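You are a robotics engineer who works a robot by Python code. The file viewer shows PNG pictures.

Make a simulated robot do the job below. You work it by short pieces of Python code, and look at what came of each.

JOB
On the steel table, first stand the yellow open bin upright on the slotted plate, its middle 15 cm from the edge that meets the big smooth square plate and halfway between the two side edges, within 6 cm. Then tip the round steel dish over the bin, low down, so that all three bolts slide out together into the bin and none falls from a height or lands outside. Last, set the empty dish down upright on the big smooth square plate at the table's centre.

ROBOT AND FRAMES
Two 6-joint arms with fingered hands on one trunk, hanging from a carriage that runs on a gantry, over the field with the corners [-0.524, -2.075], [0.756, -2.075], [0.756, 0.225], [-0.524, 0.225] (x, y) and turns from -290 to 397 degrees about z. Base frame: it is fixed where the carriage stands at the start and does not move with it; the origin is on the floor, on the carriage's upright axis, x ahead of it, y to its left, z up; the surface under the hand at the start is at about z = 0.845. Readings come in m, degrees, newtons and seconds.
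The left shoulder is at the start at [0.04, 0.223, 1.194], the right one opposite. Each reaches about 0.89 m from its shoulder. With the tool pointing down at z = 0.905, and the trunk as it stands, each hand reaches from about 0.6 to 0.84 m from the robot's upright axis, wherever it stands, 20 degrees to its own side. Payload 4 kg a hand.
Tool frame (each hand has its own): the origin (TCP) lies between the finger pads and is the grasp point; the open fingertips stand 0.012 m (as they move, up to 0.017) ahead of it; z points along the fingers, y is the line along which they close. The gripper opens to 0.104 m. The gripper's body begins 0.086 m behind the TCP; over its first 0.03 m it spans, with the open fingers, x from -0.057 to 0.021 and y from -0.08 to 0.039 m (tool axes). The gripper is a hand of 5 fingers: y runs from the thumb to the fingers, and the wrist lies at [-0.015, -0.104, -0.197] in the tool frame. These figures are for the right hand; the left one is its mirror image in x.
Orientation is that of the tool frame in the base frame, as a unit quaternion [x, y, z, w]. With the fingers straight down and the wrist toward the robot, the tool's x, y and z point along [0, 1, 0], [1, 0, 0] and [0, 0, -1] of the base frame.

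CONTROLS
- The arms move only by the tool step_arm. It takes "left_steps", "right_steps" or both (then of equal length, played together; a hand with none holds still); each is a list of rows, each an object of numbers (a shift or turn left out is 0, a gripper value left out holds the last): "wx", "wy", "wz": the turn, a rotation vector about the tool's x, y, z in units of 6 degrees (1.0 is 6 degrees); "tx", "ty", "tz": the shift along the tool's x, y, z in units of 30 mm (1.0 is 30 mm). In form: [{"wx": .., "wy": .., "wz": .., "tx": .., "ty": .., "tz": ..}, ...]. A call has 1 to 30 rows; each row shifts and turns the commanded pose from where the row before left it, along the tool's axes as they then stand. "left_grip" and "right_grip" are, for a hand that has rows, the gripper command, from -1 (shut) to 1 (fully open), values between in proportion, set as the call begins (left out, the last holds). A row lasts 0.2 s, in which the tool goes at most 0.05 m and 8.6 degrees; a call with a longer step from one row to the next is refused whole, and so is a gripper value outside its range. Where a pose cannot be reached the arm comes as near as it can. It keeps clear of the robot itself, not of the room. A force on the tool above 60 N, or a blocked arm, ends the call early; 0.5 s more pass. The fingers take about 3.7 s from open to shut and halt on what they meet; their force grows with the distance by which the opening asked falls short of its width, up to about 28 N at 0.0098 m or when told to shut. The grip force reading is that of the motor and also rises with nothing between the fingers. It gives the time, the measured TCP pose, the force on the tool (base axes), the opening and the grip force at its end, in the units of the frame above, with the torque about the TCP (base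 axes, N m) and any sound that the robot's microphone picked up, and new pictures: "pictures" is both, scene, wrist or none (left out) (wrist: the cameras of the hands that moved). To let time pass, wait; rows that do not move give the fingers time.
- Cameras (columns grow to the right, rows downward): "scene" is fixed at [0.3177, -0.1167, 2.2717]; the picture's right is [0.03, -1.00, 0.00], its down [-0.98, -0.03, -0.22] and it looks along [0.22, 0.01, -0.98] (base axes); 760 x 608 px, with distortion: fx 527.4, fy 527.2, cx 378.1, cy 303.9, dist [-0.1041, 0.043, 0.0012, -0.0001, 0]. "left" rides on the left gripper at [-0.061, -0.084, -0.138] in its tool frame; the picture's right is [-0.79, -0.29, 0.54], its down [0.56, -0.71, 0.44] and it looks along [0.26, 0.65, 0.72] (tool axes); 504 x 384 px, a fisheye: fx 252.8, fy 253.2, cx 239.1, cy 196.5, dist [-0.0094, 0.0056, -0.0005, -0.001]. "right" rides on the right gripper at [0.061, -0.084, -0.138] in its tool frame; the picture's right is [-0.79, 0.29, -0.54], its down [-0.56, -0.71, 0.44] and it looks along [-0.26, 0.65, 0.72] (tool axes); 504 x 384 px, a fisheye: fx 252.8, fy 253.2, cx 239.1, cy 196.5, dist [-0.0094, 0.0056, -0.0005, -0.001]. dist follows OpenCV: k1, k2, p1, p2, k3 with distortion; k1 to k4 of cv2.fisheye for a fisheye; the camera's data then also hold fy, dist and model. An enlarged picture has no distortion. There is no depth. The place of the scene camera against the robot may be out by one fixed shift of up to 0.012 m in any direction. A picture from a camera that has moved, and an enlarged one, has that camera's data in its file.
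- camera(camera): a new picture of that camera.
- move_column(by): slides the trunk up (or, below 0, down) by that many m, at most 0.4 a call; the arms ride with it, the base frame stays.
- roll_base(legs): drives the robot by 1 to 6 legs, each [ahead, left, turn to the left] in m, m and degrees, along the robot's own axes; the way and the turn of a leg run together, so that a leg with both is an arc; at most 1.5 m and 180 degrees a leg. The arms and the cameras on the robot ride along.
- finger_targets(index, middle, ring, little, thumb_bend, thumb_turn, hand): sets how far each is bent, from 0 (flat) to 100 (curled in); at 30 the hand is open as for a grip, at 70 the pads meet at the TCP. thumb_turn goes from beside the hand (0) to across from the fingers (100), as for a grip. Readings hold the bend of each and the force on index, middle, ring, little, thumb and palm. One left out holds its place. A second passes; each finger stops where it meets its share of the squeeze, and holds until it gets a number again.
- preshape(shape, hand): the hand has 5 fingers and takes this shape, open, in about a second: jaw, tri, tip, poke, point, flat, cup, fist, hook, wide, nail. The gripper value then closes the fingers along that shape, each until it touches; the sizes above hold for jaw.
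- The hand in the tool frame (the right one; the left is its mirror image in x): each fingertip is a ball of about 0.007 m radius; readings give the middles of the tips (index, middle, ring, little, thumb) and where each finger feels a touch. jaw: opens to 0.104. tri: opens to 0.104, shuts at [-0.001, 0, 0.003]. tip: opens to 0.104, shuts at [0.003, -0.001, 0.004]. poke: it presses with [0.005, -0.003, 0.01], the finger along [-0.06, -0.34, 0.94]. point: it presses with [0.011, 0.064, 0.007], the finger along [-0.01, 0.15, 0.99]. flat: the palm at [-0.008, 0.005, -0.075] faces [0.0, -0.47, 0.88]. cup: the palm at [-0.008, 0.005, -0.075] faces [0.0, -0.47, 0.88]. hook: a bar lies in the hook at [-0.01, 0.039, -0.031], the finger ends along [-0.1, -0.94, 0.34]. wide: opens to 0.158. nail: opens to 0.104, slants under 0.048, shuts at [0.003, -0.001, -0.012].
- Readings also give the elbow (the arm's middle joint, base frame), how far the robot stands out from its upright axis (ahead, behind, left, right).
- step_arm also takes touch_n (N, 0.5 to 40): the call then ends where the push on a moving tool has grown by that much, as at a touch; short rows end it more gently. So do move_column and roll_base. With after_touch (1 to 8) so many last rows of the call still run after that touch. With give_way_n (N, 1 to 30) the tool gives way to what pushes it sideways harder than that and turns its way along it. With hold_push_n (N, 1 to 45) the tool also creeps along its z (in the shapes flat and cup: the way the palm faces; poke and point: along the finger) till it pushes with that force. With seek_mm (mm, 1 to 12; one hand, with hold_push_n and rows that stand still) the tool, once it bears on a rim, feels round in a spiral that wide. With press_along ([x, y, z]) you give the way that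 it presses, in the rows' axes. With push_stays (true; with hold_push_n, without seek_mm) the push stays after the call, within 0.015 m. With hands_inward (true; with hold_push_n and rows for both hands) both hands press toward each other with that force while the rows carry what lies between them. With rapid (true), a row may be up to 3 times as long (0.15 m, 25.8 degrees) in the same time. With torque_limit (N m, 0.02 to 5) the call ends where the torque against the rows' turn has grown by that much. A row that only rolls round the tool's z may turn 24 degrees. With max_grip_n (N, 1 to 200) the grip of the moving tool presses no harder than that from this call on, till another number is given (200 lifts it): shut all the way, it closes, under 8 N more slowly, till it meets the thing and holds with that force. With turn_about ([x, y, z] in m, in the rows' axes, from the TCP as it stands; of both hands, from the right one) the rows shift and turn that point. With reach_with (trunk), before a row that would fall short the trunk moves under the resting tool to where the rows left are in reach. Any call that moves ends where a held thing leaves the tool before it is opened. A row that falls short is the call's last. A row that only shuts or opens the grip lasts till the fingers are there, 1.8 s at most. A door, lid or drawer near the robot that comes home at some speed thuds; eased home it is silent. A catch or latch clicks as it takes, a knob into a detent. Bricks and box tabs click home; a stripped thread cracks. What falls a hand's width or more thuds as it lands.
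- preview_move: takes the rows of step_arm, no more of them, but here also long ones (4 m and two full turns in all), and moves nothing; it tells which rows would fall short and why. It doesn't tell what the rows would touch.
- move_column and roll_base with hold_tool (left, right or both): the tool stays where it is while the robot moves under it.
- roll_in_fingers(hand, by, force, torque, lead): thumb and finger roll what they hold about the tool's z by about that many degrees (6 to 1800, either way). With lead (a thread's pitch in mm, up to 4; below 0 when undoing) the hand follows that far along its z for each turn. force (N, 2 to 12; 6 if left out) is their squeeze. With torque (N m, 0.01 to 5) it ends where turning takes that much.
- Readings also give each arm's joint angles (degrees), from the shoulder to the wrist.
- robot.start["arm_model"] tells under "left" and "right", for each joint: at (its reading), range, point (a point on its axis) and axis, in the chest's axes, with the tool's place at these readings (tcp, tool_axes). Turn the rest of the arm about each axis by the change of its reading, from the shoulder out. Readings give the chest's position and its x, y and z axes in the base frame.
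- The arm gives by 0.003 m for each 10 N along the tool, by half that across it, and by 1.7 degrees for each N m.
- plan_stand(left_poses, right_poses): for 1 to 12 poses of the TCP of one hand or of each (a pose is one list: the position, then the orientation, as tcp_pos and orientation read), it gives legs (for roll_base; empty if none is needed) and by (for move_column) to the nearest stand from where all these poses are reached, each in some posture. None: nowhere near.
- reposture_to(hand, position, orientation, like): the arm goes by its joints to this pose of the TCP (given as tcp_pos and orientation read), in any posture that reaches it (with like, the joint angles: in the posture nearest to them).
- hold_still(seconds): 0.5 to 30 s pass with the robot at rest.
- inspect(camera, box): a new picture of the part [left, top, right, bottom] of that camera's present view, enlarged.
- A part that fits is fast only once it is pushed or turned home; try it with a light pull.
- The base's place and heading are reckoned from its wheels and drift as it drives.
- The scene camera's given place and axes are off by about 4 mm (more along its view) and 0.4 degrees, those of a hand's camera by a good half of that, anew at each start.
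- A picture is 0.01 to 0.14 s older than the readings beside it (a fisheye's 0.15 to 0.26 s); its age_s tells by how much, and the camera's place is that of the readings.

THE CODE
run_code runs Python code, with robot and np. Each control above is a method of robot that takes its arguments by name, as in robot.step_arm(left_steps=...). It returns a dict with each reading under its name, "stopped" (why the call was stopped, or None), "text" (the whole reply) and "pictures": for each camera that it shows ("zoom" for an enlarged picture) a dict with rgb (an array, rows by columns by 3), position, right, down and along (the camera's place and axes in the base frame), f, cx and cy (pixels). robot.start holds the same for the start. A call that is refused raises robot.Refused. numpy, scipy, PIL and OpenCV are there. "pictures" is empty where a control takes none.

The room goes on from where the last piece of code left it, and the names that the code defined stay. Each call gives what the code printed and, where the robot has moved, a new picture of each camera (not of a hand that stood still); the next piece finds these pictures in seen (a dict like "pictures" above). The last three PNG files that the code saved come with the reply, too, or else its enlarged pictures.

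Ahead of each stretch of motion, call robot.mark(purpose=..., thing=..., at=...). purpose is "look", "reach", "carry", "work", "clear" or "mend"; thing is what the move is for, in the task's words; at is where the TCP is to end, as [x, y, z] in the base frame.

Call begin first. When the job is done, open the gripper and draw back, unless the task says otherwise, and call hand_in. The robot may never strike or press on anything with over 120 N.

Request:
begin()

```text
The code runs in /workdir/runs/start0.
clock: 0.0
left_tcp_pos: [0.5935, 0.4243, 1.2621]
left_orientation: [0.707, 0.707, 0.0, 0.0]
left_force: [-0.3, 0.2, -0.4]
left_ft_torque: [0.03, -0.03, -0.04]
left_opening: 0.1037
left_gripper_force: 0.0
left_shape: jaw
left_bend: [30.0, 30.0, 30.0, 30.0, 30.0, 98.0]
left_finger forces: [0.0, 0.1, 0.1, 0.0, 0.0, 0.0]
left_fingertips: [[-0.0108, 0.0581, 0.0033], [0.0101, 0.0591, 0.0035], [0.0313, 0.0583, -0.0006], [0.0558, 0.0554, -0.0179], [0.0, -0.0589, 0.0019]]
left_joint angles: [-22.2, 145.3, 0.0, 68.4, -22.4, 50.0, 164.1]
left_elbow: [0.1736, 0.4176, 1.4448]
right_tcp_pos: [0.2668, -0.3627, 1.2512]
right_orientation: [0.707, 0.707, 0.0, 0.0]
right_force: [-1.2, -0.6, -1.0]
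right_ft_torque: [-0.01, 0.0, -0.01]
right_opening: 0.1036
right_gripper_force: 0.1
right_shape: jaw
right_bend: [30.0, 30.0, 30.0, 30.0, 30.0, 98.0]
right_finger forces: [0.1, 0.0, 0.0, 0.0, 0.0, 0.0]
right_fingertips: [[0.0112, 0.0586, 0.0029], [-0.0099, 0.0589, 0.0046], [-0.0311, 0.0594, 0.0001], [-0.0549, 0.0543, -0.0181], [0.0, -0.0596, 0.0023]]
right_joint angles: [55.7, 98.8, 0.0, 121.2, -72.8, 101.5, -148.5]
right_elbow: [0.0143, -0.5656, 1.2502]
trunk travel left (down, up): [-0.367, 0.433]
robot x, y, heading: [-0.0011, 0.0008, 0.0]
stands out: [0.668, 0.094, 0.547, 0.636]
chest position: [0.0001, 0.001, 1.1937]
chest axes: [[1.0, 0.0, 0.0], [0.0, 1.0, 0.0], [0.0, 0.0, 1.0]]
at 0 s; pictures: scene, right, left
```

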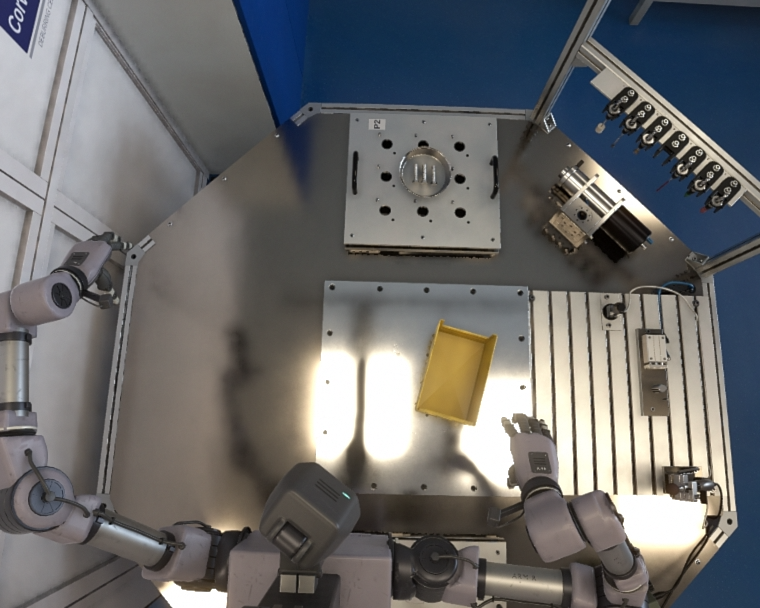

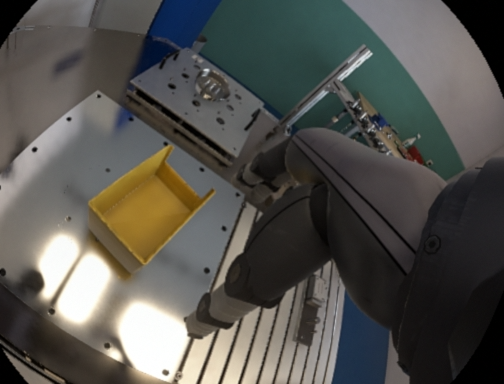

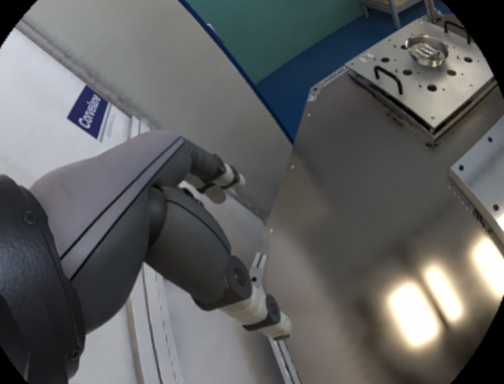

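```python
import json
print(robot.start.keys())
print(robot.start['arm_model'])
for k,p in robot.start['pictures'].items():
    print(k,{a:b for a,b in p.items() if a!='rgb'})
r=robot.inspect(camera='scene',box=[400,305,520,435]); zb=r['pictures']['zoom']; print(r['text'])
r=robot.inspect(camera='scene',box=[380,130,470,215]); zd=r['pictures']['zoom']
r=robot.inspect(camera='scene',box=[510,260,750,530]); zs=r['pictures']['zoom']
print({a:b for a,b in zs.items() if a!='rgb'}, zs['rgb'].shape)
```

```text
dict_keys(['stopped', 'text', 'clock', 'left_tcp_pos', 'left_orientation', 'left_force', 'left_ft_torque', 'left_opening', 'left_gripper_force', 'left_shape', 'left_bend', 'left_finger forces', 'left_fingertips', 'left_joint angles', 'left_elbow', 'right_tcp_pos', 'right_orientation', 'right_force', 'right_ft_torque', 'right_opening', 'right_gripper_force', 'right_shape', 'right_bend', 'right_finger forces', 'right_fingertips', 'right_joint angles', 'right_elbow', 'trunk travel left (down, up)', 'robot x, y, heading', 'stands out', 'chest position', 'chest axes', 'pictures', 'arm_model'])
{'left': {'at': [-22.18, 145.28, 0.0, 68.37, -22.4, 49.98, 164.09], 'range': [[-66.0, 170.0], [-23.0, 147.0], [0.0, 0.0], [2.0, 144.0], [-164.0, 164.0], [-115.0, 115.0], [-172.0, 172.0]], 'point': [[0.04, 0.1524, 0.0], [0.04, 0.223, 0.0], [0.072, 0.2818, 0.0786], [0.1748, 0.419, 0.2505], [0.2696, 0.4558, 0.2692], [0.4881, 0.4397, 0.2647], [0.5212, 0.4397, 0.2208]], 'axis': [[0.0, -1.0, 0.0], [0.926, 0.0, -0.3774], [0.0, 0.0, 0.0], [-0.215, 0.8219, -0.5274], [-0.9752, -0.2099, 0.0704], [-0.2189, 0.9617, -0.165], [-0.6018, 0.0, 0.7986]], 'slides': [False, False, False, False, False, False, False], 'tcp': [0.5925, 0.4247, 0.0675], 'tool_axes': [[0.0, 1.0, -0.0001], [1.0, 0.0, 0.0], [0.0,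 -0.0001, -1.0]]}, 'right': {'at': [55.69, 98.77, 0.0, 121.21, -72.81, 101.5, -148.5], 'range': [[-66.0, 170.0], [-23.0, 147.0], [0.0, 0.0], [2.0, 144.0], [-164.0, 164.0], [-115.0, 115.0], [-172.0, 172.0]], 'point': [[0.04, -0.1523, 0.0], [0.04, -0.223, 0.0], [0.027, -0.325, 0.0089], [0.0137, -0.5631, 0.0546], [0.0734, -0.5381, 0.1352], [0.1622, -0.3772, 0.2546], [0.1953, -0.3772, 0.2106]], 'axis': [[0.0, -1.0, 0.0], [-0.5636, 0.0, -0.826], [0.0, 0.0, 0.0], [-0.8164, 0.1525, 0.557], [0.5473, 0.512, 0.662], [-0.4173, 0.8526, -0.3145], [0.6018, 0.0, -0.7986]], 'slides': [False, False, False, False, False, False, False], 'tcp': [0.2667, -0.3622, 0.0573], 'tool_axes': [[0.0, 1.0, 0.0], [1.0, 0.0, 0.0], [0.0, 0.0, -1.0]]}}
scene {'position': array([ 0.3177, -0.1167,  2.2717]), 'right': array([ 0.0265, -0.9996,  0.    ]), 'down': array([-0.9755, -0.0259, -0.2184]), 'along': array([ 0.2184,  0.0058, -0.9759]), 'f': 527.4, 'cx': 378.1, 'cy': 303.9, 'fy': 527.2, 'dist': array([-1.041e-01,  4.300e-02,  1.200e-03, -1.000e-04,  0.000e+00]), 'model': 'radial', 'age_s': 0.053}
right {'position': array([ 0.1825, -0.3022,  1.391 ]), 'right': array([ 0.2882, -0.7886,  0.5431]), 'down': array([-0.7066, -0.5579, -0.4352]), 'along': array([ 0.6462, -0.2583, -0.7181]), 'f': 252.8, 'cx': 239.1, 'cy': 196.5, 'fy': 253.2, 'dist': array([-0.0094,  0.0056, -0.0005, -0.001 ]), 'model': 'fisheye', 'age_s': 0.237}
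left {'position': array([0.5088, 0.3641, 1.3997]), 'right': array([-0.2895, -0.7876, -0.5439]), 'down': array([-0.705 ,  0.5599, -0.4355]), 'along': array([ 0.6475,  0.2573, -0.7173]), 'f': 252.8, 'cx': 239.1, 'cy': 196.5, 'fy': 253.2, 'dist': array([-0.0094,  0.0056, -0.0005, -0.001 ]), 'model': 'fisheye', 'age_s': 0.246}
4.60 times; it has an f, cx and cy of its own
{'position': array([ 0.3177, -0.1167,  2.2717]), 'right': array([ 0.0265, -0.9996,  0.    ]), 'down': array([-0.9755, -0.0259, -0.2184]), 'along': array([ 0.2184,  0.0058, -0.9759]), 'f': 1123.6, 'cx': -109.5, 'cy': 98.7, 'age_s': 0.053} (607, 760, 3)
at 0 s; pictures: 002_zoom.png, 003_zoom.png, 004_zoom.png
```

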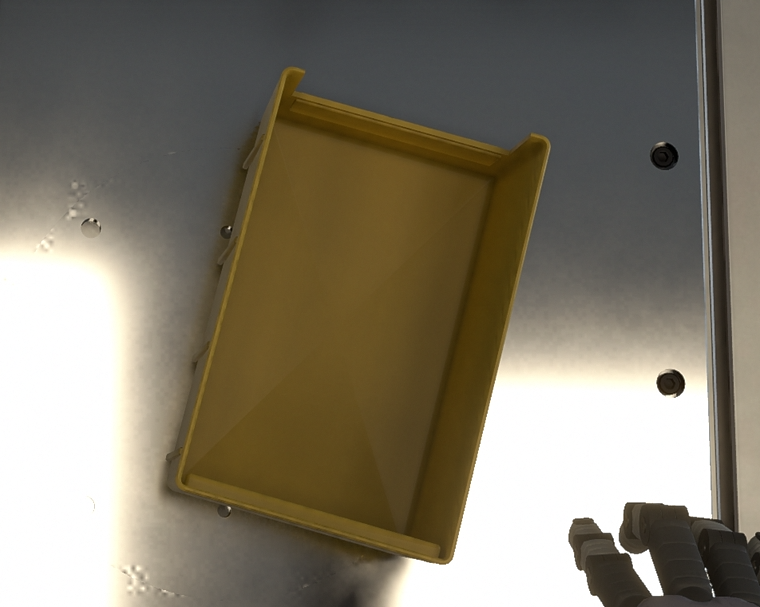

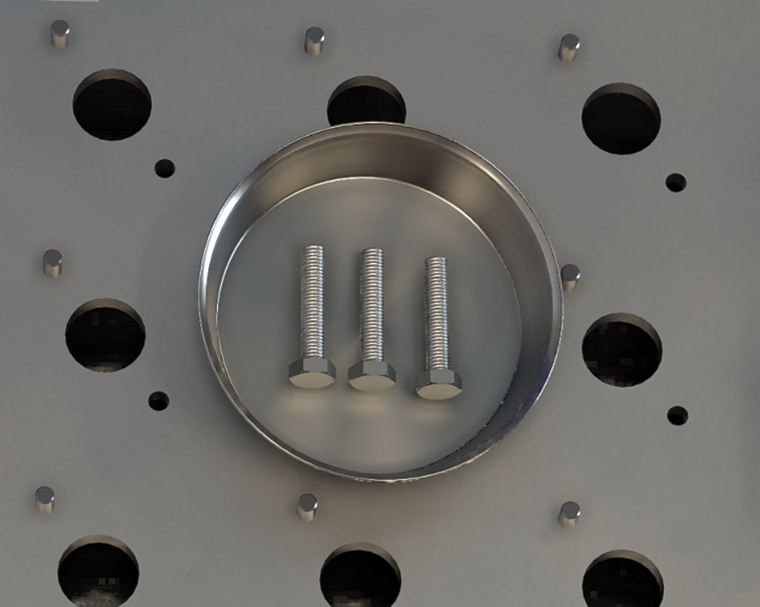

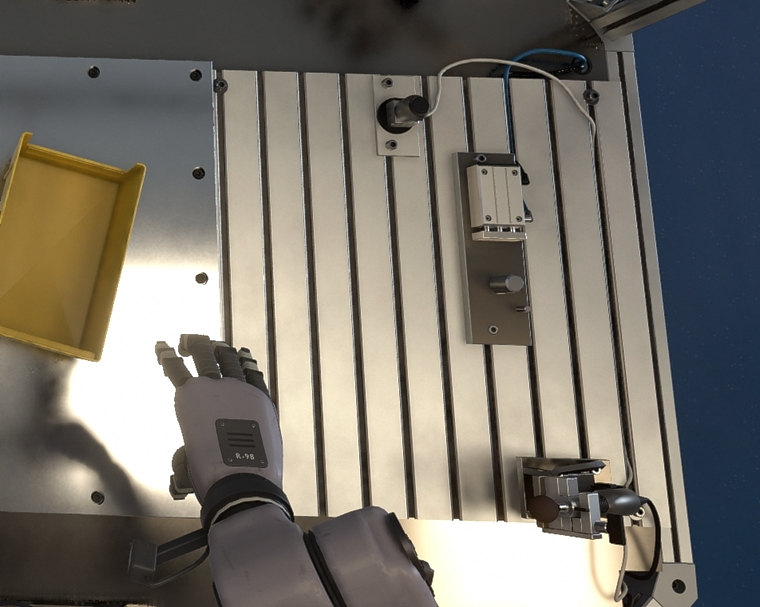

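```python
r=robot.inspect(camera='right',box=[75,130,235,290]); rb=r['pictures']['zoom']; print(r['text'])
r=robot.inspect(camera='right',box=[175,52,250,118]); rd=r['pictures']['zoom']
r=robot.inspect(camera='left',box=[390,18,465,82]); ld=r['pictures']['zoom']
for z in (zb,zd,rb,rd,ld): print({a:b for a,b in z.items() if a!='rgb'}, z['rgb'].shape)
```

```text
2.51 times; it has an f, cx and cy of its own
{'position': array([ 0.3177, -0.1167,  2.2717]), 'right': array([ 0.0265, -0.9996,  0.    ]), 'down': array([-0.9755, -0.0259, -0.2184]), 'along': array([ 0.2184,  0.0058, -0.9759]), 'f': 2428.5, 'cx': -1.6, 'cy': -4.8, 'age_s': 0.053} (607, 760, 3)
{'position': array([ 0.3177, -0.1167,  2.2717]), 'right': array([ 0.0265, -0.9996,  0.    ]), 'down': array([-0.9755, -0.0259, -0.2184]), 'along': array([ 0.2184,  0.0058, -0.9759]), 'f': 3659.4, 'cx': 49.8, 'cy': 1225.8, 'age_s': 0.053} (607, 760, 3)
{'position': array([ 0.1825, -0.3022,  1.391 ]), 'right': array([ 0.2882, -0.7886,  0.5431]), 'down': array([-0.7066, -0.5579, -0.4352]), 'along': array([ 0.6462, -0.2583, -0.7181]), 'f': 635.3, 'cx': 514.0, 'cy': 206.4, 'age_s': 0.237} (504, 504, 3)
{'position': array([ 0.1825, -0.3022,  1.391 ]), 'right': array([ 0.2882, -0.7886,  0.5431]), 'down': array([-0.7066, -0.5579, -0.4352]), 'along': array([ 0.6462, -0.2583, -0.7181]), 'f': 1472.4, 'cx': 432.4, 'cy': 974.8, 'age_s': 0.237} (504, 504, 3)
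{'position': array([0.5088, 0.3641, 1.3997]), 'right': array([-0.2895, -0.7876, -0.5439]), 'down': array([-0.705 ,  0.5599, -0.4355]), 'along': array([ 0.6475,  0.2573, -0.7173]), 'f': 319.0, 'cx': -180.2, 'cy': 683.8, 'age_s': 0.246} (504, 504, 3)
at 0 s; pictures: 005_zoom.png, 006_zoom.png, 007_zoom.png
```

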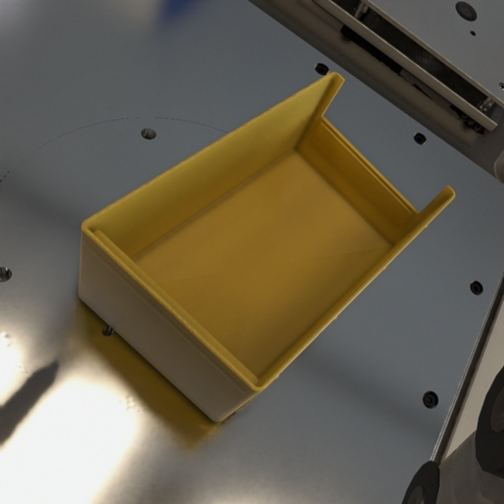

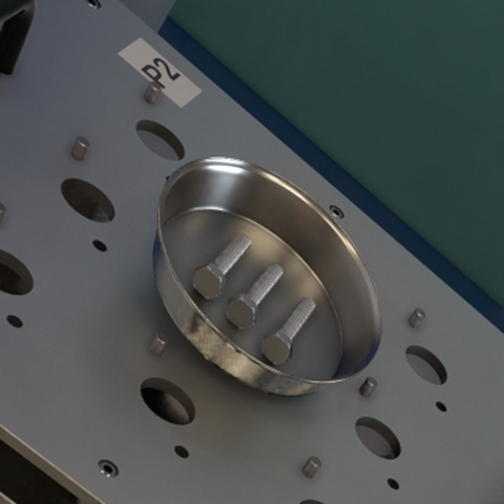

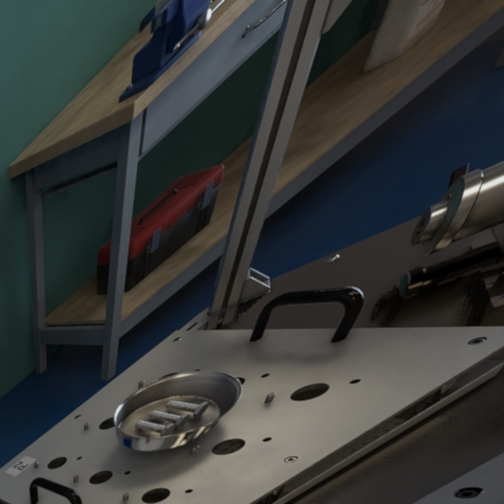

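```python
import cv2
from scipy.spatial.transform import Rotation as Rot
from scipy.optimize import least_squares
from PIL import Image, ImageDraw
np.set_printoptions(precision=4,suppress=True,linewidth=160)
def ray(c,u,v):
    m=c.get('model')
    K=np.array([[c['f'],0,c['cx']],[0,c.get('fy',c['f']),c['cy']],[0,0,1.]])
    if m=='fisheye':
        x,y=cv2.fisheye.undistortPoints(np.array([[[u,v]]],float),K,np.array(c['dist'],float))[0,0]
    elif m=='radial':
        x,y=cv2.undistortPoints(np.array([[[u,v]]],float),K,np.array(c['dist'],float))[0,0]
    else:
        x,y=(u-c['cx'])/c['f'],(v-c['cy'])/c['f']
    d=np.array(c['right'])*x+np.array(c['down'])*y+np.array(c['along'])
    return np.array(c['position']),d/np.linalg.norm(d)
def proj(c,P):
    P=np.atleast_2d(np.array(P,float))-np.array(c['position'])
    Q=np.stack([P@np.array(c['right']),P@np.array(c['down']),P@np.array(c['along'])],1)
    K=np.array([[c['f'],0,c['cx']],[0,c.get('fy',c['f']),c['cy']],[0,0,1.]])
    m=c.get('model')
    if m=='fisheye':
        r=np.hypot(Q[:,0],Q[:,1]); th=np.arctan2(r,Q[:,2]); k=c['dist']
        td=th*(1+k[0]*th**2+k[1]*th**4+k[2]*th**6+k[3]*th**8)
        return np.stack([K[0,0]*td*Q[:,0]/r+K[0,2],K[1,1]*td*Q[:,1]/r+K[1,2]],1)
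    if m=='radial':
        return cv2.projectPoints(Q,np.zeros(3),np.zeros(3),K,np.array(c['dist'],float))[0][:,0]
    return np.stack([K[0,0]*Q[:,0]/Q[:,2]+K[0,2],K[1,1]*Q[:,1]/Q[:,2]+K[1,2]],1)
def onz(c,u,v,z):
    o,d=ray(c,u,v); return o+d*(z-o[2])/d[2]
def tri(*obs):
    A=np.zeros((3,3));b=np.zeros(3);rs=[]
    for c,u,v in obs:
        o,d=ray(c,u,v);M=np.eye(3)-np.outer(d,d);A+=M;b+=M@o;rs.append((o,M))
    p=np.linalg.solve(A,b)
    return p,round(float(max(np.linalg.norm(M@(p-o)) for o,M in rs)),4)
print('bin top back-left',tri((zb,178,489),(rb,84,226)))
print('bin top back-right',tri((zb,452,562),(rb,259,391)))
print('bin top front-left',tri((zb,287,69),(rb,334,73)))
print('bin top front-right',tri((zb,548,140),(rb,454,192)))
print('floor front-left',tri((zb,279,119),(rb,297,150)))
print('floor front-right',tri((zb,494,178),(rb,393,245)))
print('front lip left',tri((zb,296,93),(rb,323,117)))
print('front lip right',tri((zb,508,152),(rb,417,211)))
print('screw',tri((zb,664,156),(rb,476,288)))
print('screw',tri((zb,670,383),(rb,431,399)))
print('hole',tri((zb,91,227),(rb,148,133)))
print('hole',tri((zb,224,510),(rb,108,330)))
print('pallet holes',tri((zd,112,104),(rd,160,140)),tri((zd,105,335),(rd,88,200)),tri((zd,621,118),(rd,426,365)),tri((zd,622,349),(rd,378,438)))
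print('small holes',tri((zd,158,401),(rd,100,245)),tri((zd,675,182),(rd,441,406)),tri((zd,677,415),(rd,393,484)))
print('pins',tri((zd,307,502),(rd,160,340)),tri((zd,571,272),(rd,370,381)),tri((zd,52,257),(rd,81,142)))
S=robot.start['pictures']['scene']
for n,(u,v) in dict(smFL=(325,281),smFR=(529,287),slFL=(531,290),slFR=(708,296),slNR=(722,495),smNL=(316,494)).items():
    print(n,onz(S,u,v,0.845))
```

```text
bin top back-left (array([ 0.344 , -0.2077,  0.9814]), 0.0023)
bin top back-right (array([ 0.3109, -0.3476,  0.9764]), 0.005)
bin top front-left (array([ 0.5705, -0.2625,  0.9687]), 0.0052)
bin top front-right (array([ 0.5365, -0.4032,  0.9688]), 0.0058)
floor front-left (array([ 0.5618, -0.2702,  0.8573]), 0.0059)
floor front-right (array([ 0.5324, -0.3978,  0.8516]), 0.0052)
front lip left (array([ 0.5673, -0.2739,  0.9149]), 0.0053)
front lip right (array([ 0.5379, -0.3925,  0.914 ]), 0.0061)
screw (array([ 0.5514, -0.5017,  0.8382]), 0.0055)
screw (array([ 0.4177, -0.501 ,  0.8406]), 0.0047)
hole (array([ 0.4951, -0.1624,  0.8504]), 0.0047)
hole (array([ 0.3349, -0.2417,  0.8594]), 0.0037)
pallet holes (array([ 1.1246, -0.1155,  0.851 ]), 0.0067) (array([ 1.017 , -0.1155,  0.8524]), 0.0062) (array([ 1.126 , -0.3326,  0.8491]), 0.0067) (array([ 1.0187, -0.3325,  0.8502]), 0.0063)
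small holes (array([ 0.9876, -0.1385,  0.8529]), 0.006) (array([ 1.0964, -0.3555,  0.8499]), 0.0064) (array([ 0.9896, -0.3554,  0.85  ]), 0.0061)
pins (array([ 0.9409, -0.2003,  0.8602]), 0.0064) (array([ 1.0477, -0.309 ,  0.8604]), 0.0071) (array([ 1.0473, -0.0919,  0.8611]), 0.0068)
smFL [0.6988 0.0423 0.845 ]
smFR [ 0.6972 -0.5318  0.845 ]
slFL [ 0.6886 -0.5372  0.845 ]
slFR [ 0.6864 -1.0597  0.845 ]
slNR [ 0.1376 -1.0437  0.845 ]
smNL [0.1269 0.0396 0.845 ]
at 0 s; pictures: none, as the robot has not moved
```

```python
st=robot.start
def pose(r,h): return np.array(r[h+'_tcp_pos']),Rot.from_quat(r[h+'_orientation']).as_matrix()
def tips(r,h):
    p,R=pose(r,h); return p+np.array(r[h+'_fingertips'])@R.T
def overlay(c,pts,name,col=(255,0,0),rad=3,scale=1):
    im=Image.fromarray(c['rgb']).convert('RGB')
    if scale!=1: im=im.resize((int(im.width*scale),int(im.height*scale)),Image.LANCZOS)
    d=ImageDraw.Draw(im)
    if len(pts):
      for u,v in proj(c,pts):
        u=(u+.5)*scale-.5;v=(v+.5)*scale-.5
        d.ellipse([u-rad,v-rad,u+rad,v+rad],outline=col)
    im.save(name)
zr=robot.inspect(camera='scene',box=[470,400,590,520])['pictures']['zoom']
zl=robot.inspect(camera='scene',box=[50,220,150,320])['pictures']['zoom']
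overlay(zr,tips(st,'right'),'a.png'); overlay(zl,tips(st,'left'),'b.png')
overlay(st['pictures']['right'],tips(st,'right'),'c.png',scale=2)
```

```text
at 0 s; pictures: a.png, b.png, c.png
```

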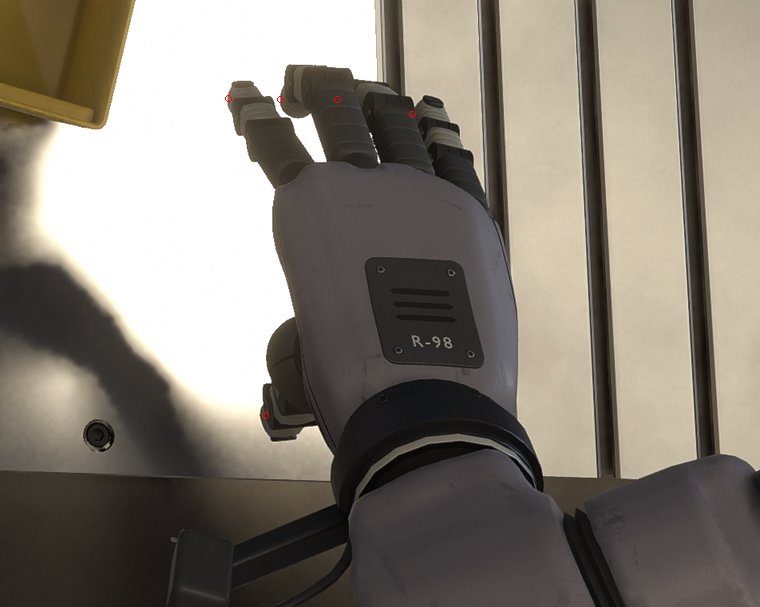

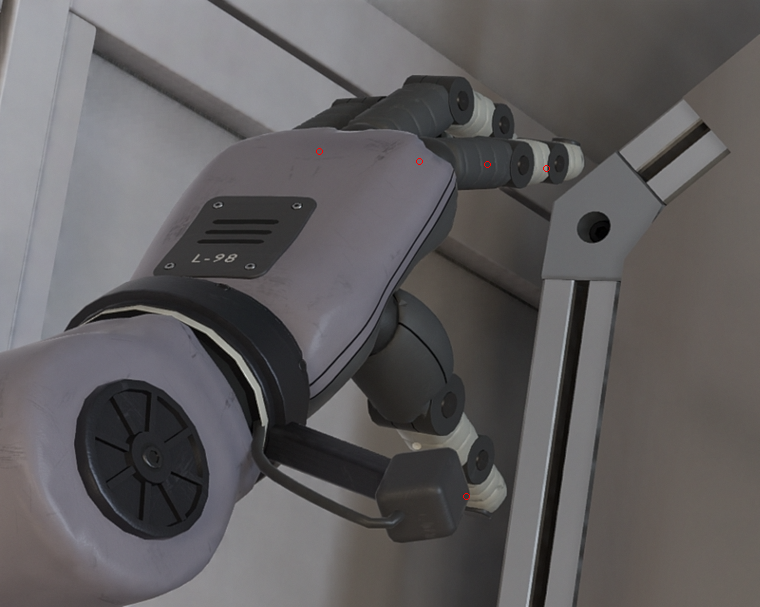

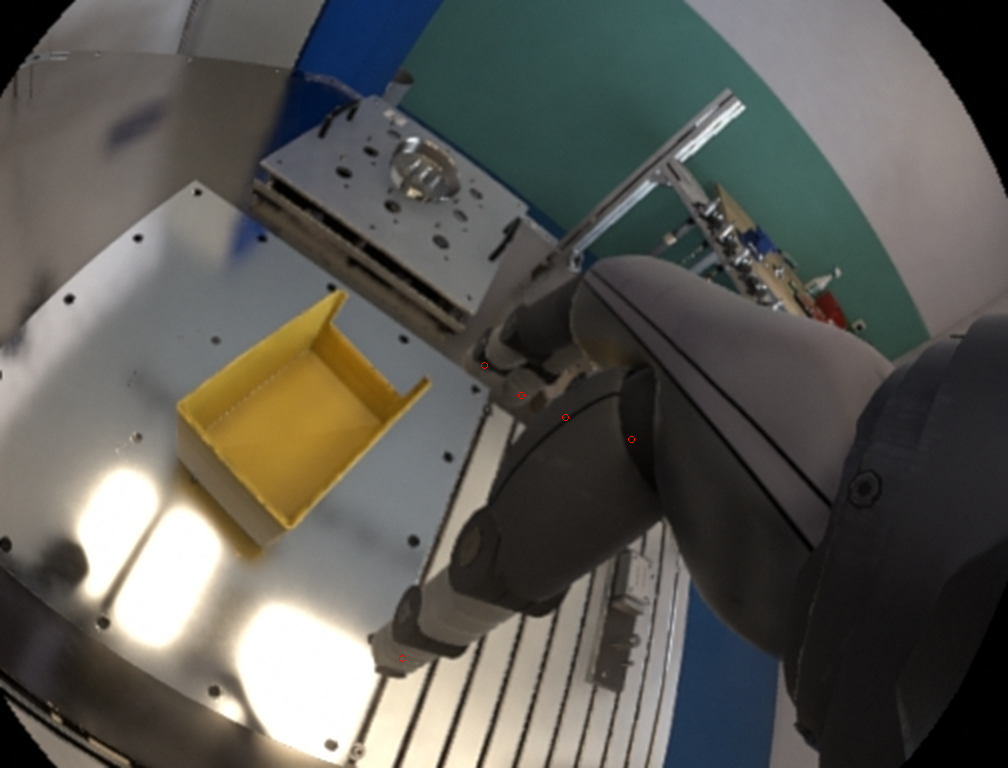

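```python
def corr(c,x):
    R=Rot.from_rotvec(x[3:6]).as_matrix(); d=dict(c)
    d['position']=np.array(c['position'])+x[:3]
    for k in('right','down','along'): d[k]=R@np.array(c[k])
    return d
pairs=[('bBL',zb,178,489,rb,84,226,'top'),('bBR',zb,452,562,rb,259,391,'top'),('bFL',zb,287,69,rb,334,73,'top'),('bFR',zb,548,140,rb,454,192,'top'),
('fFL',zb,279,119,rb,297,150,None),('lipL',zb,296,93,rb,323,117,None),
('s1',zb,664,156,rb,476,288,'pl'),('s2',zb,670,383,rb,431,399,'pl'),('h1',zb,91,227,rb,148,133,'pl'),('h2',zb,224,510,rb,108,330,'pl'),
('p1',zd,112,104,rd,160,140,'pa'),('p2',zd,105,335,rd,88,200,'pa'),('p3',zd,621,118,rd,426,365,'pa'),('p4',zd,622,349,rd,378,438,'pa'),
('p5',zd,158,401,rd,100,245,'pa'),('p6',zd,675,182,rd,441,406,'pa'),('p7',zd,677,415,rd,393,484,'pa'),
('pin1',zd,307,502,rd,160,340,None),('pin2',zd,571,272,rd,370,381,None),('pin3',zd,52,257,rd,81,142,None)]
P0=np.array([tri((a,b,c),(d,e,f))[0] for n,a,b,c,d,e,f,g in pairs])
tr=tips(st,'right');tl=tips(st,'left')
known=[(zr,tr[0],243,98),(zr,tr[1],297,97),(zr,tr[4],280,414),(zl,tl[0],566,161),(zl,tl[4],486,492)]
def res(x):
    xs,xr=x[:6],x[6:12];zpl,zpa,ztop=x[12:15];P=x[15:].reshape(-1,3);o=[]
    o+=list(xs[:3]/0.008)+list(xs[3:]/0.005)+list(xr[:3]/0.002)+list(xr[3:]/0.004)
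    for p,(n,a,b,c,d,e,f,g) in zip(P,pairs):
        o+=list((proj(corr(a,xs),p)[0]-[b,c])/(3 if g=='top' else 1.5))+list((proj(corr(d,xr),p)[0]-[e,f])/(2 if g=='top' else 1))
        if g=='pl':o.append((p[2]-zpl)/0.001)
        if g=='pa':o.append((p[2]-zpa)/0.0005)
        if g=='top':o.append((p[2]-ztop)/0.001)
    o.append((zpl-0.845)/0.004)
    for c,p,u,v in known:o+=list((proj(corr(c,xs),p)[0]-[u,v])/4)
    return np.array(o)
sol=least_squares(res,np.r_[np.zeros(12),.845,.85,.97,P0.ravel()])
xs,xr=sol.x[:6],sol.x[6:12]
print(xs,xr,sol.x[12:15],sol.cost)
for p,q in zip(sol.x[15:].reshape(-1,3),pairs):print(q[0],p)
print(np.round(sol.fun,1))
```

```text
[-0.0009  0.0035 -0.0014  0.0023  0.0002  0.0023] [-0.0013 -0.0011  0.0008 -0.0019 -0.0021 -0.0023] [0.8442 0.8516 0.9693] 8.061635597206024
bBL [ 0.3464 -0.2049  0.9694]
bBR [ 0.3114 -0.3463  0.9693]
bFL [ 0.5702 -0.2604  0.9691]
bFR [ 0.5358 -0.4011  0.9693]
fFL [ 0.563  -0.2682  0.8538]
lipL [ 0.5682 -0.2718  0.9124]
s1 [ 0.5489 -0.4979  0.844 ]
s2 [ 0.4162 -0.4976  0.8443]
h1 [ 0.497  -0.1594  0.844 ]
h2 [ 0.3368 -0.2393  0.8443]
p1 [ 1.1246 -0.1133  0.8516]
p2 [ 1.018  -0.1131  0.8517]
p3 [ 1.124  -0.3303  0.8515]
p4 [ 1.0176 -0.3302  0.8516]
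p5 [ 0.9888 -0.1361  0.8518]
p6 [ 1.095  -0.3532  0.8517]
p7 [ 0.9883 -0.3532  0.8516]
pin1 [ 0.9412 -0.198   0.86  ]
pin2 [ 1.0468 -0.3068  0.8617]
pin3 [ 1.048  -0.0894  0.8607]
[-0.1  0.4 -0.2  0.5  0.   0.5 -0.7 -0.6  0.4 -0.5 -0.5 -0.6  0.7 -1.1 -0.8  0.4  0.1 -0.5  0.   0.4  0.2  0.  -0.   0.4  0.3 -0.5 -0.2 -0.4 -0.1  0.3  0.3
  0.  -0.7  0.2  0.7  0.2 -0.2  0.1  0.2  0.1 -0.1  0.3  0.3 -0.4 -0.2  0.4 -0.3 -0.6  0.2  0.2  0.   0.3  0.1 -0.3 -0.1  0.3 -0.5 -0.4  0.3  0.1  0.   0.2
  0.2 -0.3 -0.2  0.2 -0.2 -0.3  0.1  0.1  0.2  0.2  0.1 -0.5 -0.2  0.3 -0.  -0.3 -0.2 -0.   0.3 -0.5 -0.6  0.3  0.3  0.4 -0.1 -0.5 -0.1  0.1  0.6 -0.  -0.5
 -0.3 -0.  -0.5  0.1  0.4  0.1 -0.9  0.1  0.8  0.3 -0.8  0.3  0.7  0.2 -0.2  0.3 -0.1 -0.1  0.4  0.3  0.3 -0.   0.4 -0.1 -0.4]
at 0 s; pictures: none, as the robot has not moved
```

```python
zdc,rdc,zsc,zbc,rbc=corr(zd,xs),corr(rd,xr),corr(zs,xs),corr(zb,xs),corr(rb,xr)
Sc=corr(S,xs)
def fitcircle(obs,x0):
    def f(x):
        return [np.hypot(*(onz(c,u,v,x[2])[:2]-x[:2]))-x[3] for c,u,v in obs]
    s=least_squares(f,x0);return s.x,np.abs(s.fun).max()
rim=[(zdc,*p) for p in[(372,122),(198,295),(564,305),(385,482),(250,172),(510,180),(250,425),(510,432)]]+[(rdc,*p) for p in[(218,157),(157,222),(382,330),(322,383),(300,190),(210,325),(350,245)]]
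cr,e=fitcircle(rim,[1.03,-.22,.885,.075]);print(cr,e)
fl=[(zdc,*p) for p in[(362,177),(217,315),(521,330),(260,220),(470,218)]]+[(rdc,*p) for p in[(205,208),(170,220),(280,241),(342,335),(320,285)]]
cf,e=fitcircle(fl,[1.03,-.22,.855,.065]);print(cf,e)
def circ(c,n=36):
    a=np.linspace(0,2*np.pi,n,endpoint=False);return np.stack([c[0]+c[3]*np.cos(a),c[1]+c[3]*np.sin(a),0*a+c[2]],1)
overlay(zdc,np.r_[circ(cr),circ(cf)],'a.png',rad=2);overlay(rdc,np.r_[circ(cr),circ(cf)],'b.png',rad=2,scale=2)
for n,(u,v) in dict(b1h=(312,380),b1t=(314,246),b3h=(439,391),b3t=(435,258),hl=(289,372),hr=(336,372),sl=(303,300),sr=(325,300)).items():print(n,onz(zdc,u,v,0.861))
for n,(u,v) in dict(smFR=(211,62),slFL=(216,70),slFR=(612,82),slN1=(322,517),slN2=(500,521),slNR=(655,524),slL=(225,335),fixFL=(453,153),fixNL=(467,344),sensNL=(378,155),sensNR=(420,156),clampFL=(517,458)).items():print(n,onz(zsc,u,v,0.844))
for n,(u,v) in dict(smFL=(325,281),smFR=(529,287),smNL=(316,494),palNL=(345,245),palNR=(501,249),palFL=(350,113),palFR=(497,117)).items(): print(n,onz(Sc,u,v,0.845))
z=robot.inspect(camera='right',box=[170,190,340,384])['pictures']['zoom'];Image.fromarray(z['rgb']).resize((1008,1008),Image.LANCZOS).save('c.png');rs=corr(z,xr)
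```

```text
[ 1.0107 -0.2239  0.9021  0.0797] 0.010103744394582892
[ 1.0166 -0.2207  0.8772  0.0622] 0.0023751030851487664
b1h [ 0.9954 -0.1996  0.861 ]
b1t [ 1.0562 -0.1996  0.861 ]
b3h [ 0.9919 -0.2524  0.861 ]
b3t [ 1.0521 -0.2504  0.861 ]
hl [ 0.9987 -0.1899  0.861 ]
hr [ 0.9993 -0.2095  0.861 ]
sl [ 1.0315 -0.1953  0.861 ]
sr [ 1.0317 -0.2045  0.861 ]
smFR [ 0.6968 -0.5188  0.844 ]
slFL [ 0.6862 -0.525   0.844 ]
slFR [ 0.6846 -1.0399  0.844 ]
slN1 [ 0.1363 -0.6331  0.844 ]
slN2 [ 0.138  -0.8459  0.844 ]
slNR [ 0.14   -1.0309  0.844 ]
slL [ 0.347  -0.5246  0.844 ]
fixFL [ 0.5847 -0.8255  0.844 ]
fixNL [ 0.3447 -0.8236  0.844 ]
sensNL [ 0.5793 -0.7291  0.844 ]
sensNR [ 0.5795 -0.7829  0.844 ]
clampFL [ 0.211  -0.8729  0.844 ]
smFL [0.697  0.0498 0.845 ]
smFR [ 0.6963 -0.5235  0.845 ]
smNL [0.1255 0.0457 0.845 ]
palNL [ 0.8046 -0.0017  0.845 ]
palNR [ 0.8061 -0.4468  0.845 ]
palFL [1.2322 0.0025 0.845 ]
palFR [ 1.2337 -0.4484  0.845 ]
at 0 s; pictures: a.png, b.png, c.png
```

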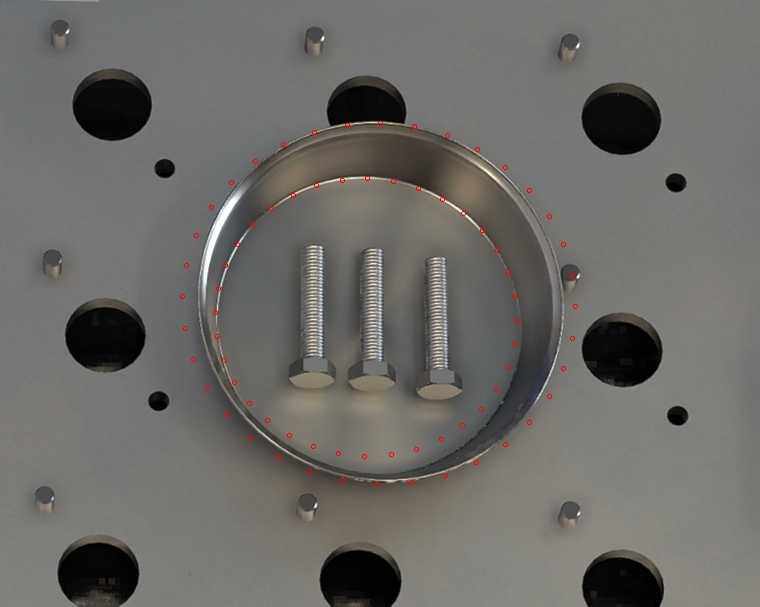

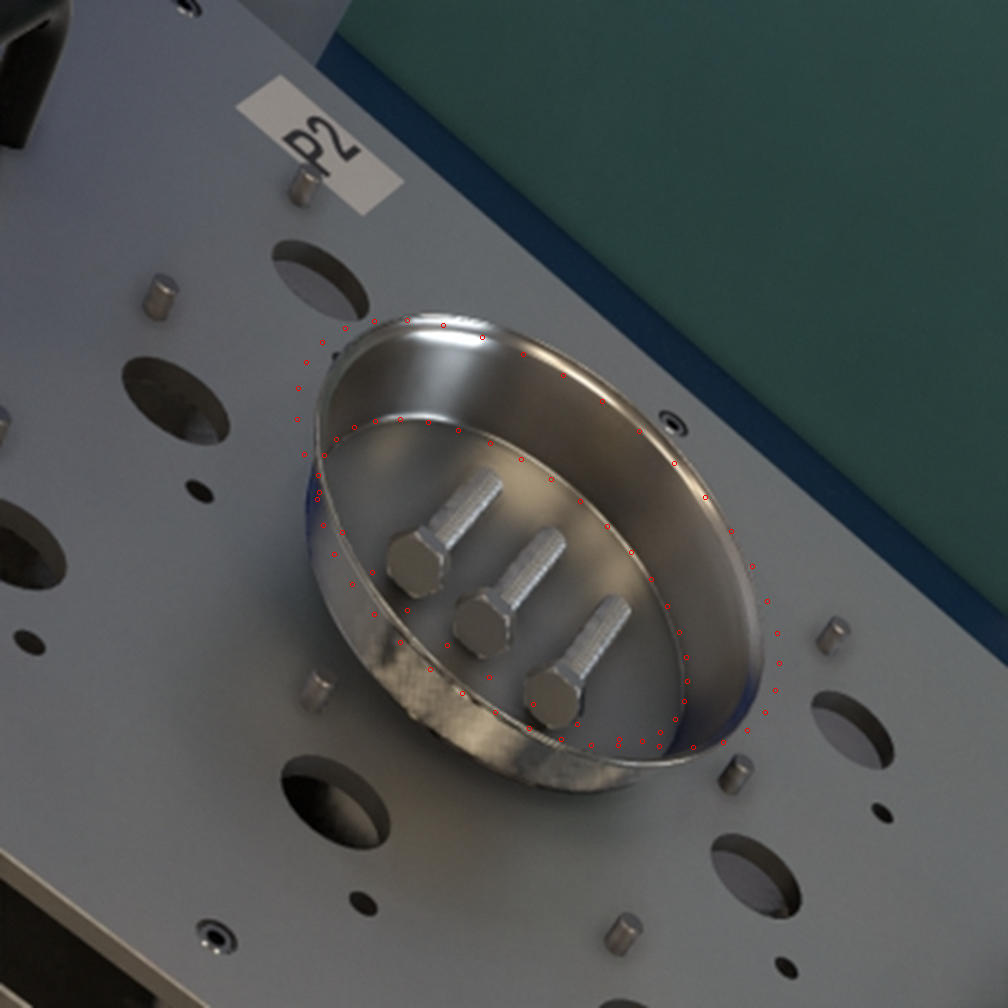

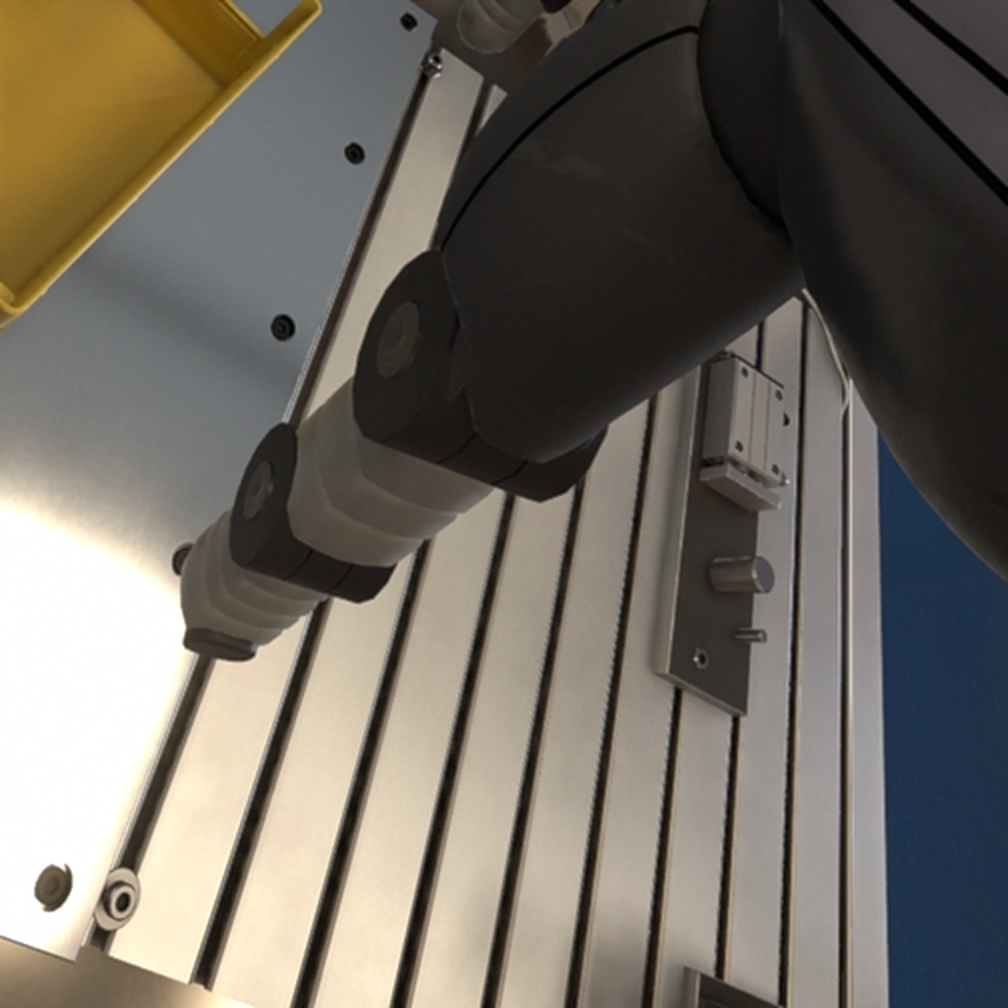

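```python
def nrm(x): 
    n=np.array([x[4],x[5],1.]);return n/np.linalg.norm(n)
def fitc3(obs,x0):
    def f(x):
        n=nrm(x);o=[]
        for c,u,v in obs:
            p,d=ray(c,u,v);q=p+d*((x[:3]-p)@n)/(d@n);o.append(np.linalg.norm(q-x[:3])-x[3])
        return o
    s=least_squares(f,x0);return s.x,np.round(s.fun*1000,1)
def circ3(c,N=36):
    n=nrm(c);e1=np.cross([0,1,0],n);e1/=np.linalg.norm(e1);e2=np.cross(n,e1)
    a=np.linspace(0,2*np.pi,N,endpoint=False);return c[:3]+c[3]*(np.outer(np.cos(a),e1)+np.outer(np.sin(a),e2))
rim=[(zdc,*p) for p in[(372,122),(198,295),(564,305),(385,482),(250,172),(510,180),(250,425),(510,432)]]+[(rdc,p[0]/2,p[1]/2) for p in[(436,313),(313,440),(764,655),(644,768),(600,374),(420,657),(700,476),(345,550),(530,738),(345,348)]]
cr,e=fitc3(rim,[1.02,-.22,.89,.075,0,0]);print(cr,e,np.degrees(np.arccos(nrm(cr)[2])))
cf,e=fitc3(fl+[(zdc,360,473),(zdc,270,432)],[1.02,-.22,.86,.065,0,0]);print(cf,e)
overlay(zdc,np.r_[circ3(cr),circ3(cf)],'a.png',rad=2);overlay(rdc,np.r_[circ3(cr),circ3(cf)],'b.png',rad=2,scale=2)
z=robot.inspect(camera='left',box=[404,32,450,70])['pictures']['zoom'];ld2=z
overlay(z,np.r_[circ3(cr)],'c.png',rad=2,scale=2)
```

```text
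[ 1.0124 -0.2249  0.8991  0.075  -0.1439 -0.085 ] [-0.1  0.   0.4 -0.2 -0.  -0.3  0.3 -0.4 -0.1  0.3  0.3  0.1  0.3  0.2 -0.3 -0.4  0.  -0.1] 9.489615005424973
[ 1.0156 -0.2228  0.872   0.0638 -0.083  -0.0785] [ 0.4  0.2 -0.7 -0.3 -0.   0.4 -0.3 -0.2  0.8 -0.4  0.4 -0.2]
at 0 s; pictures: a.png, b.png, c.png
```

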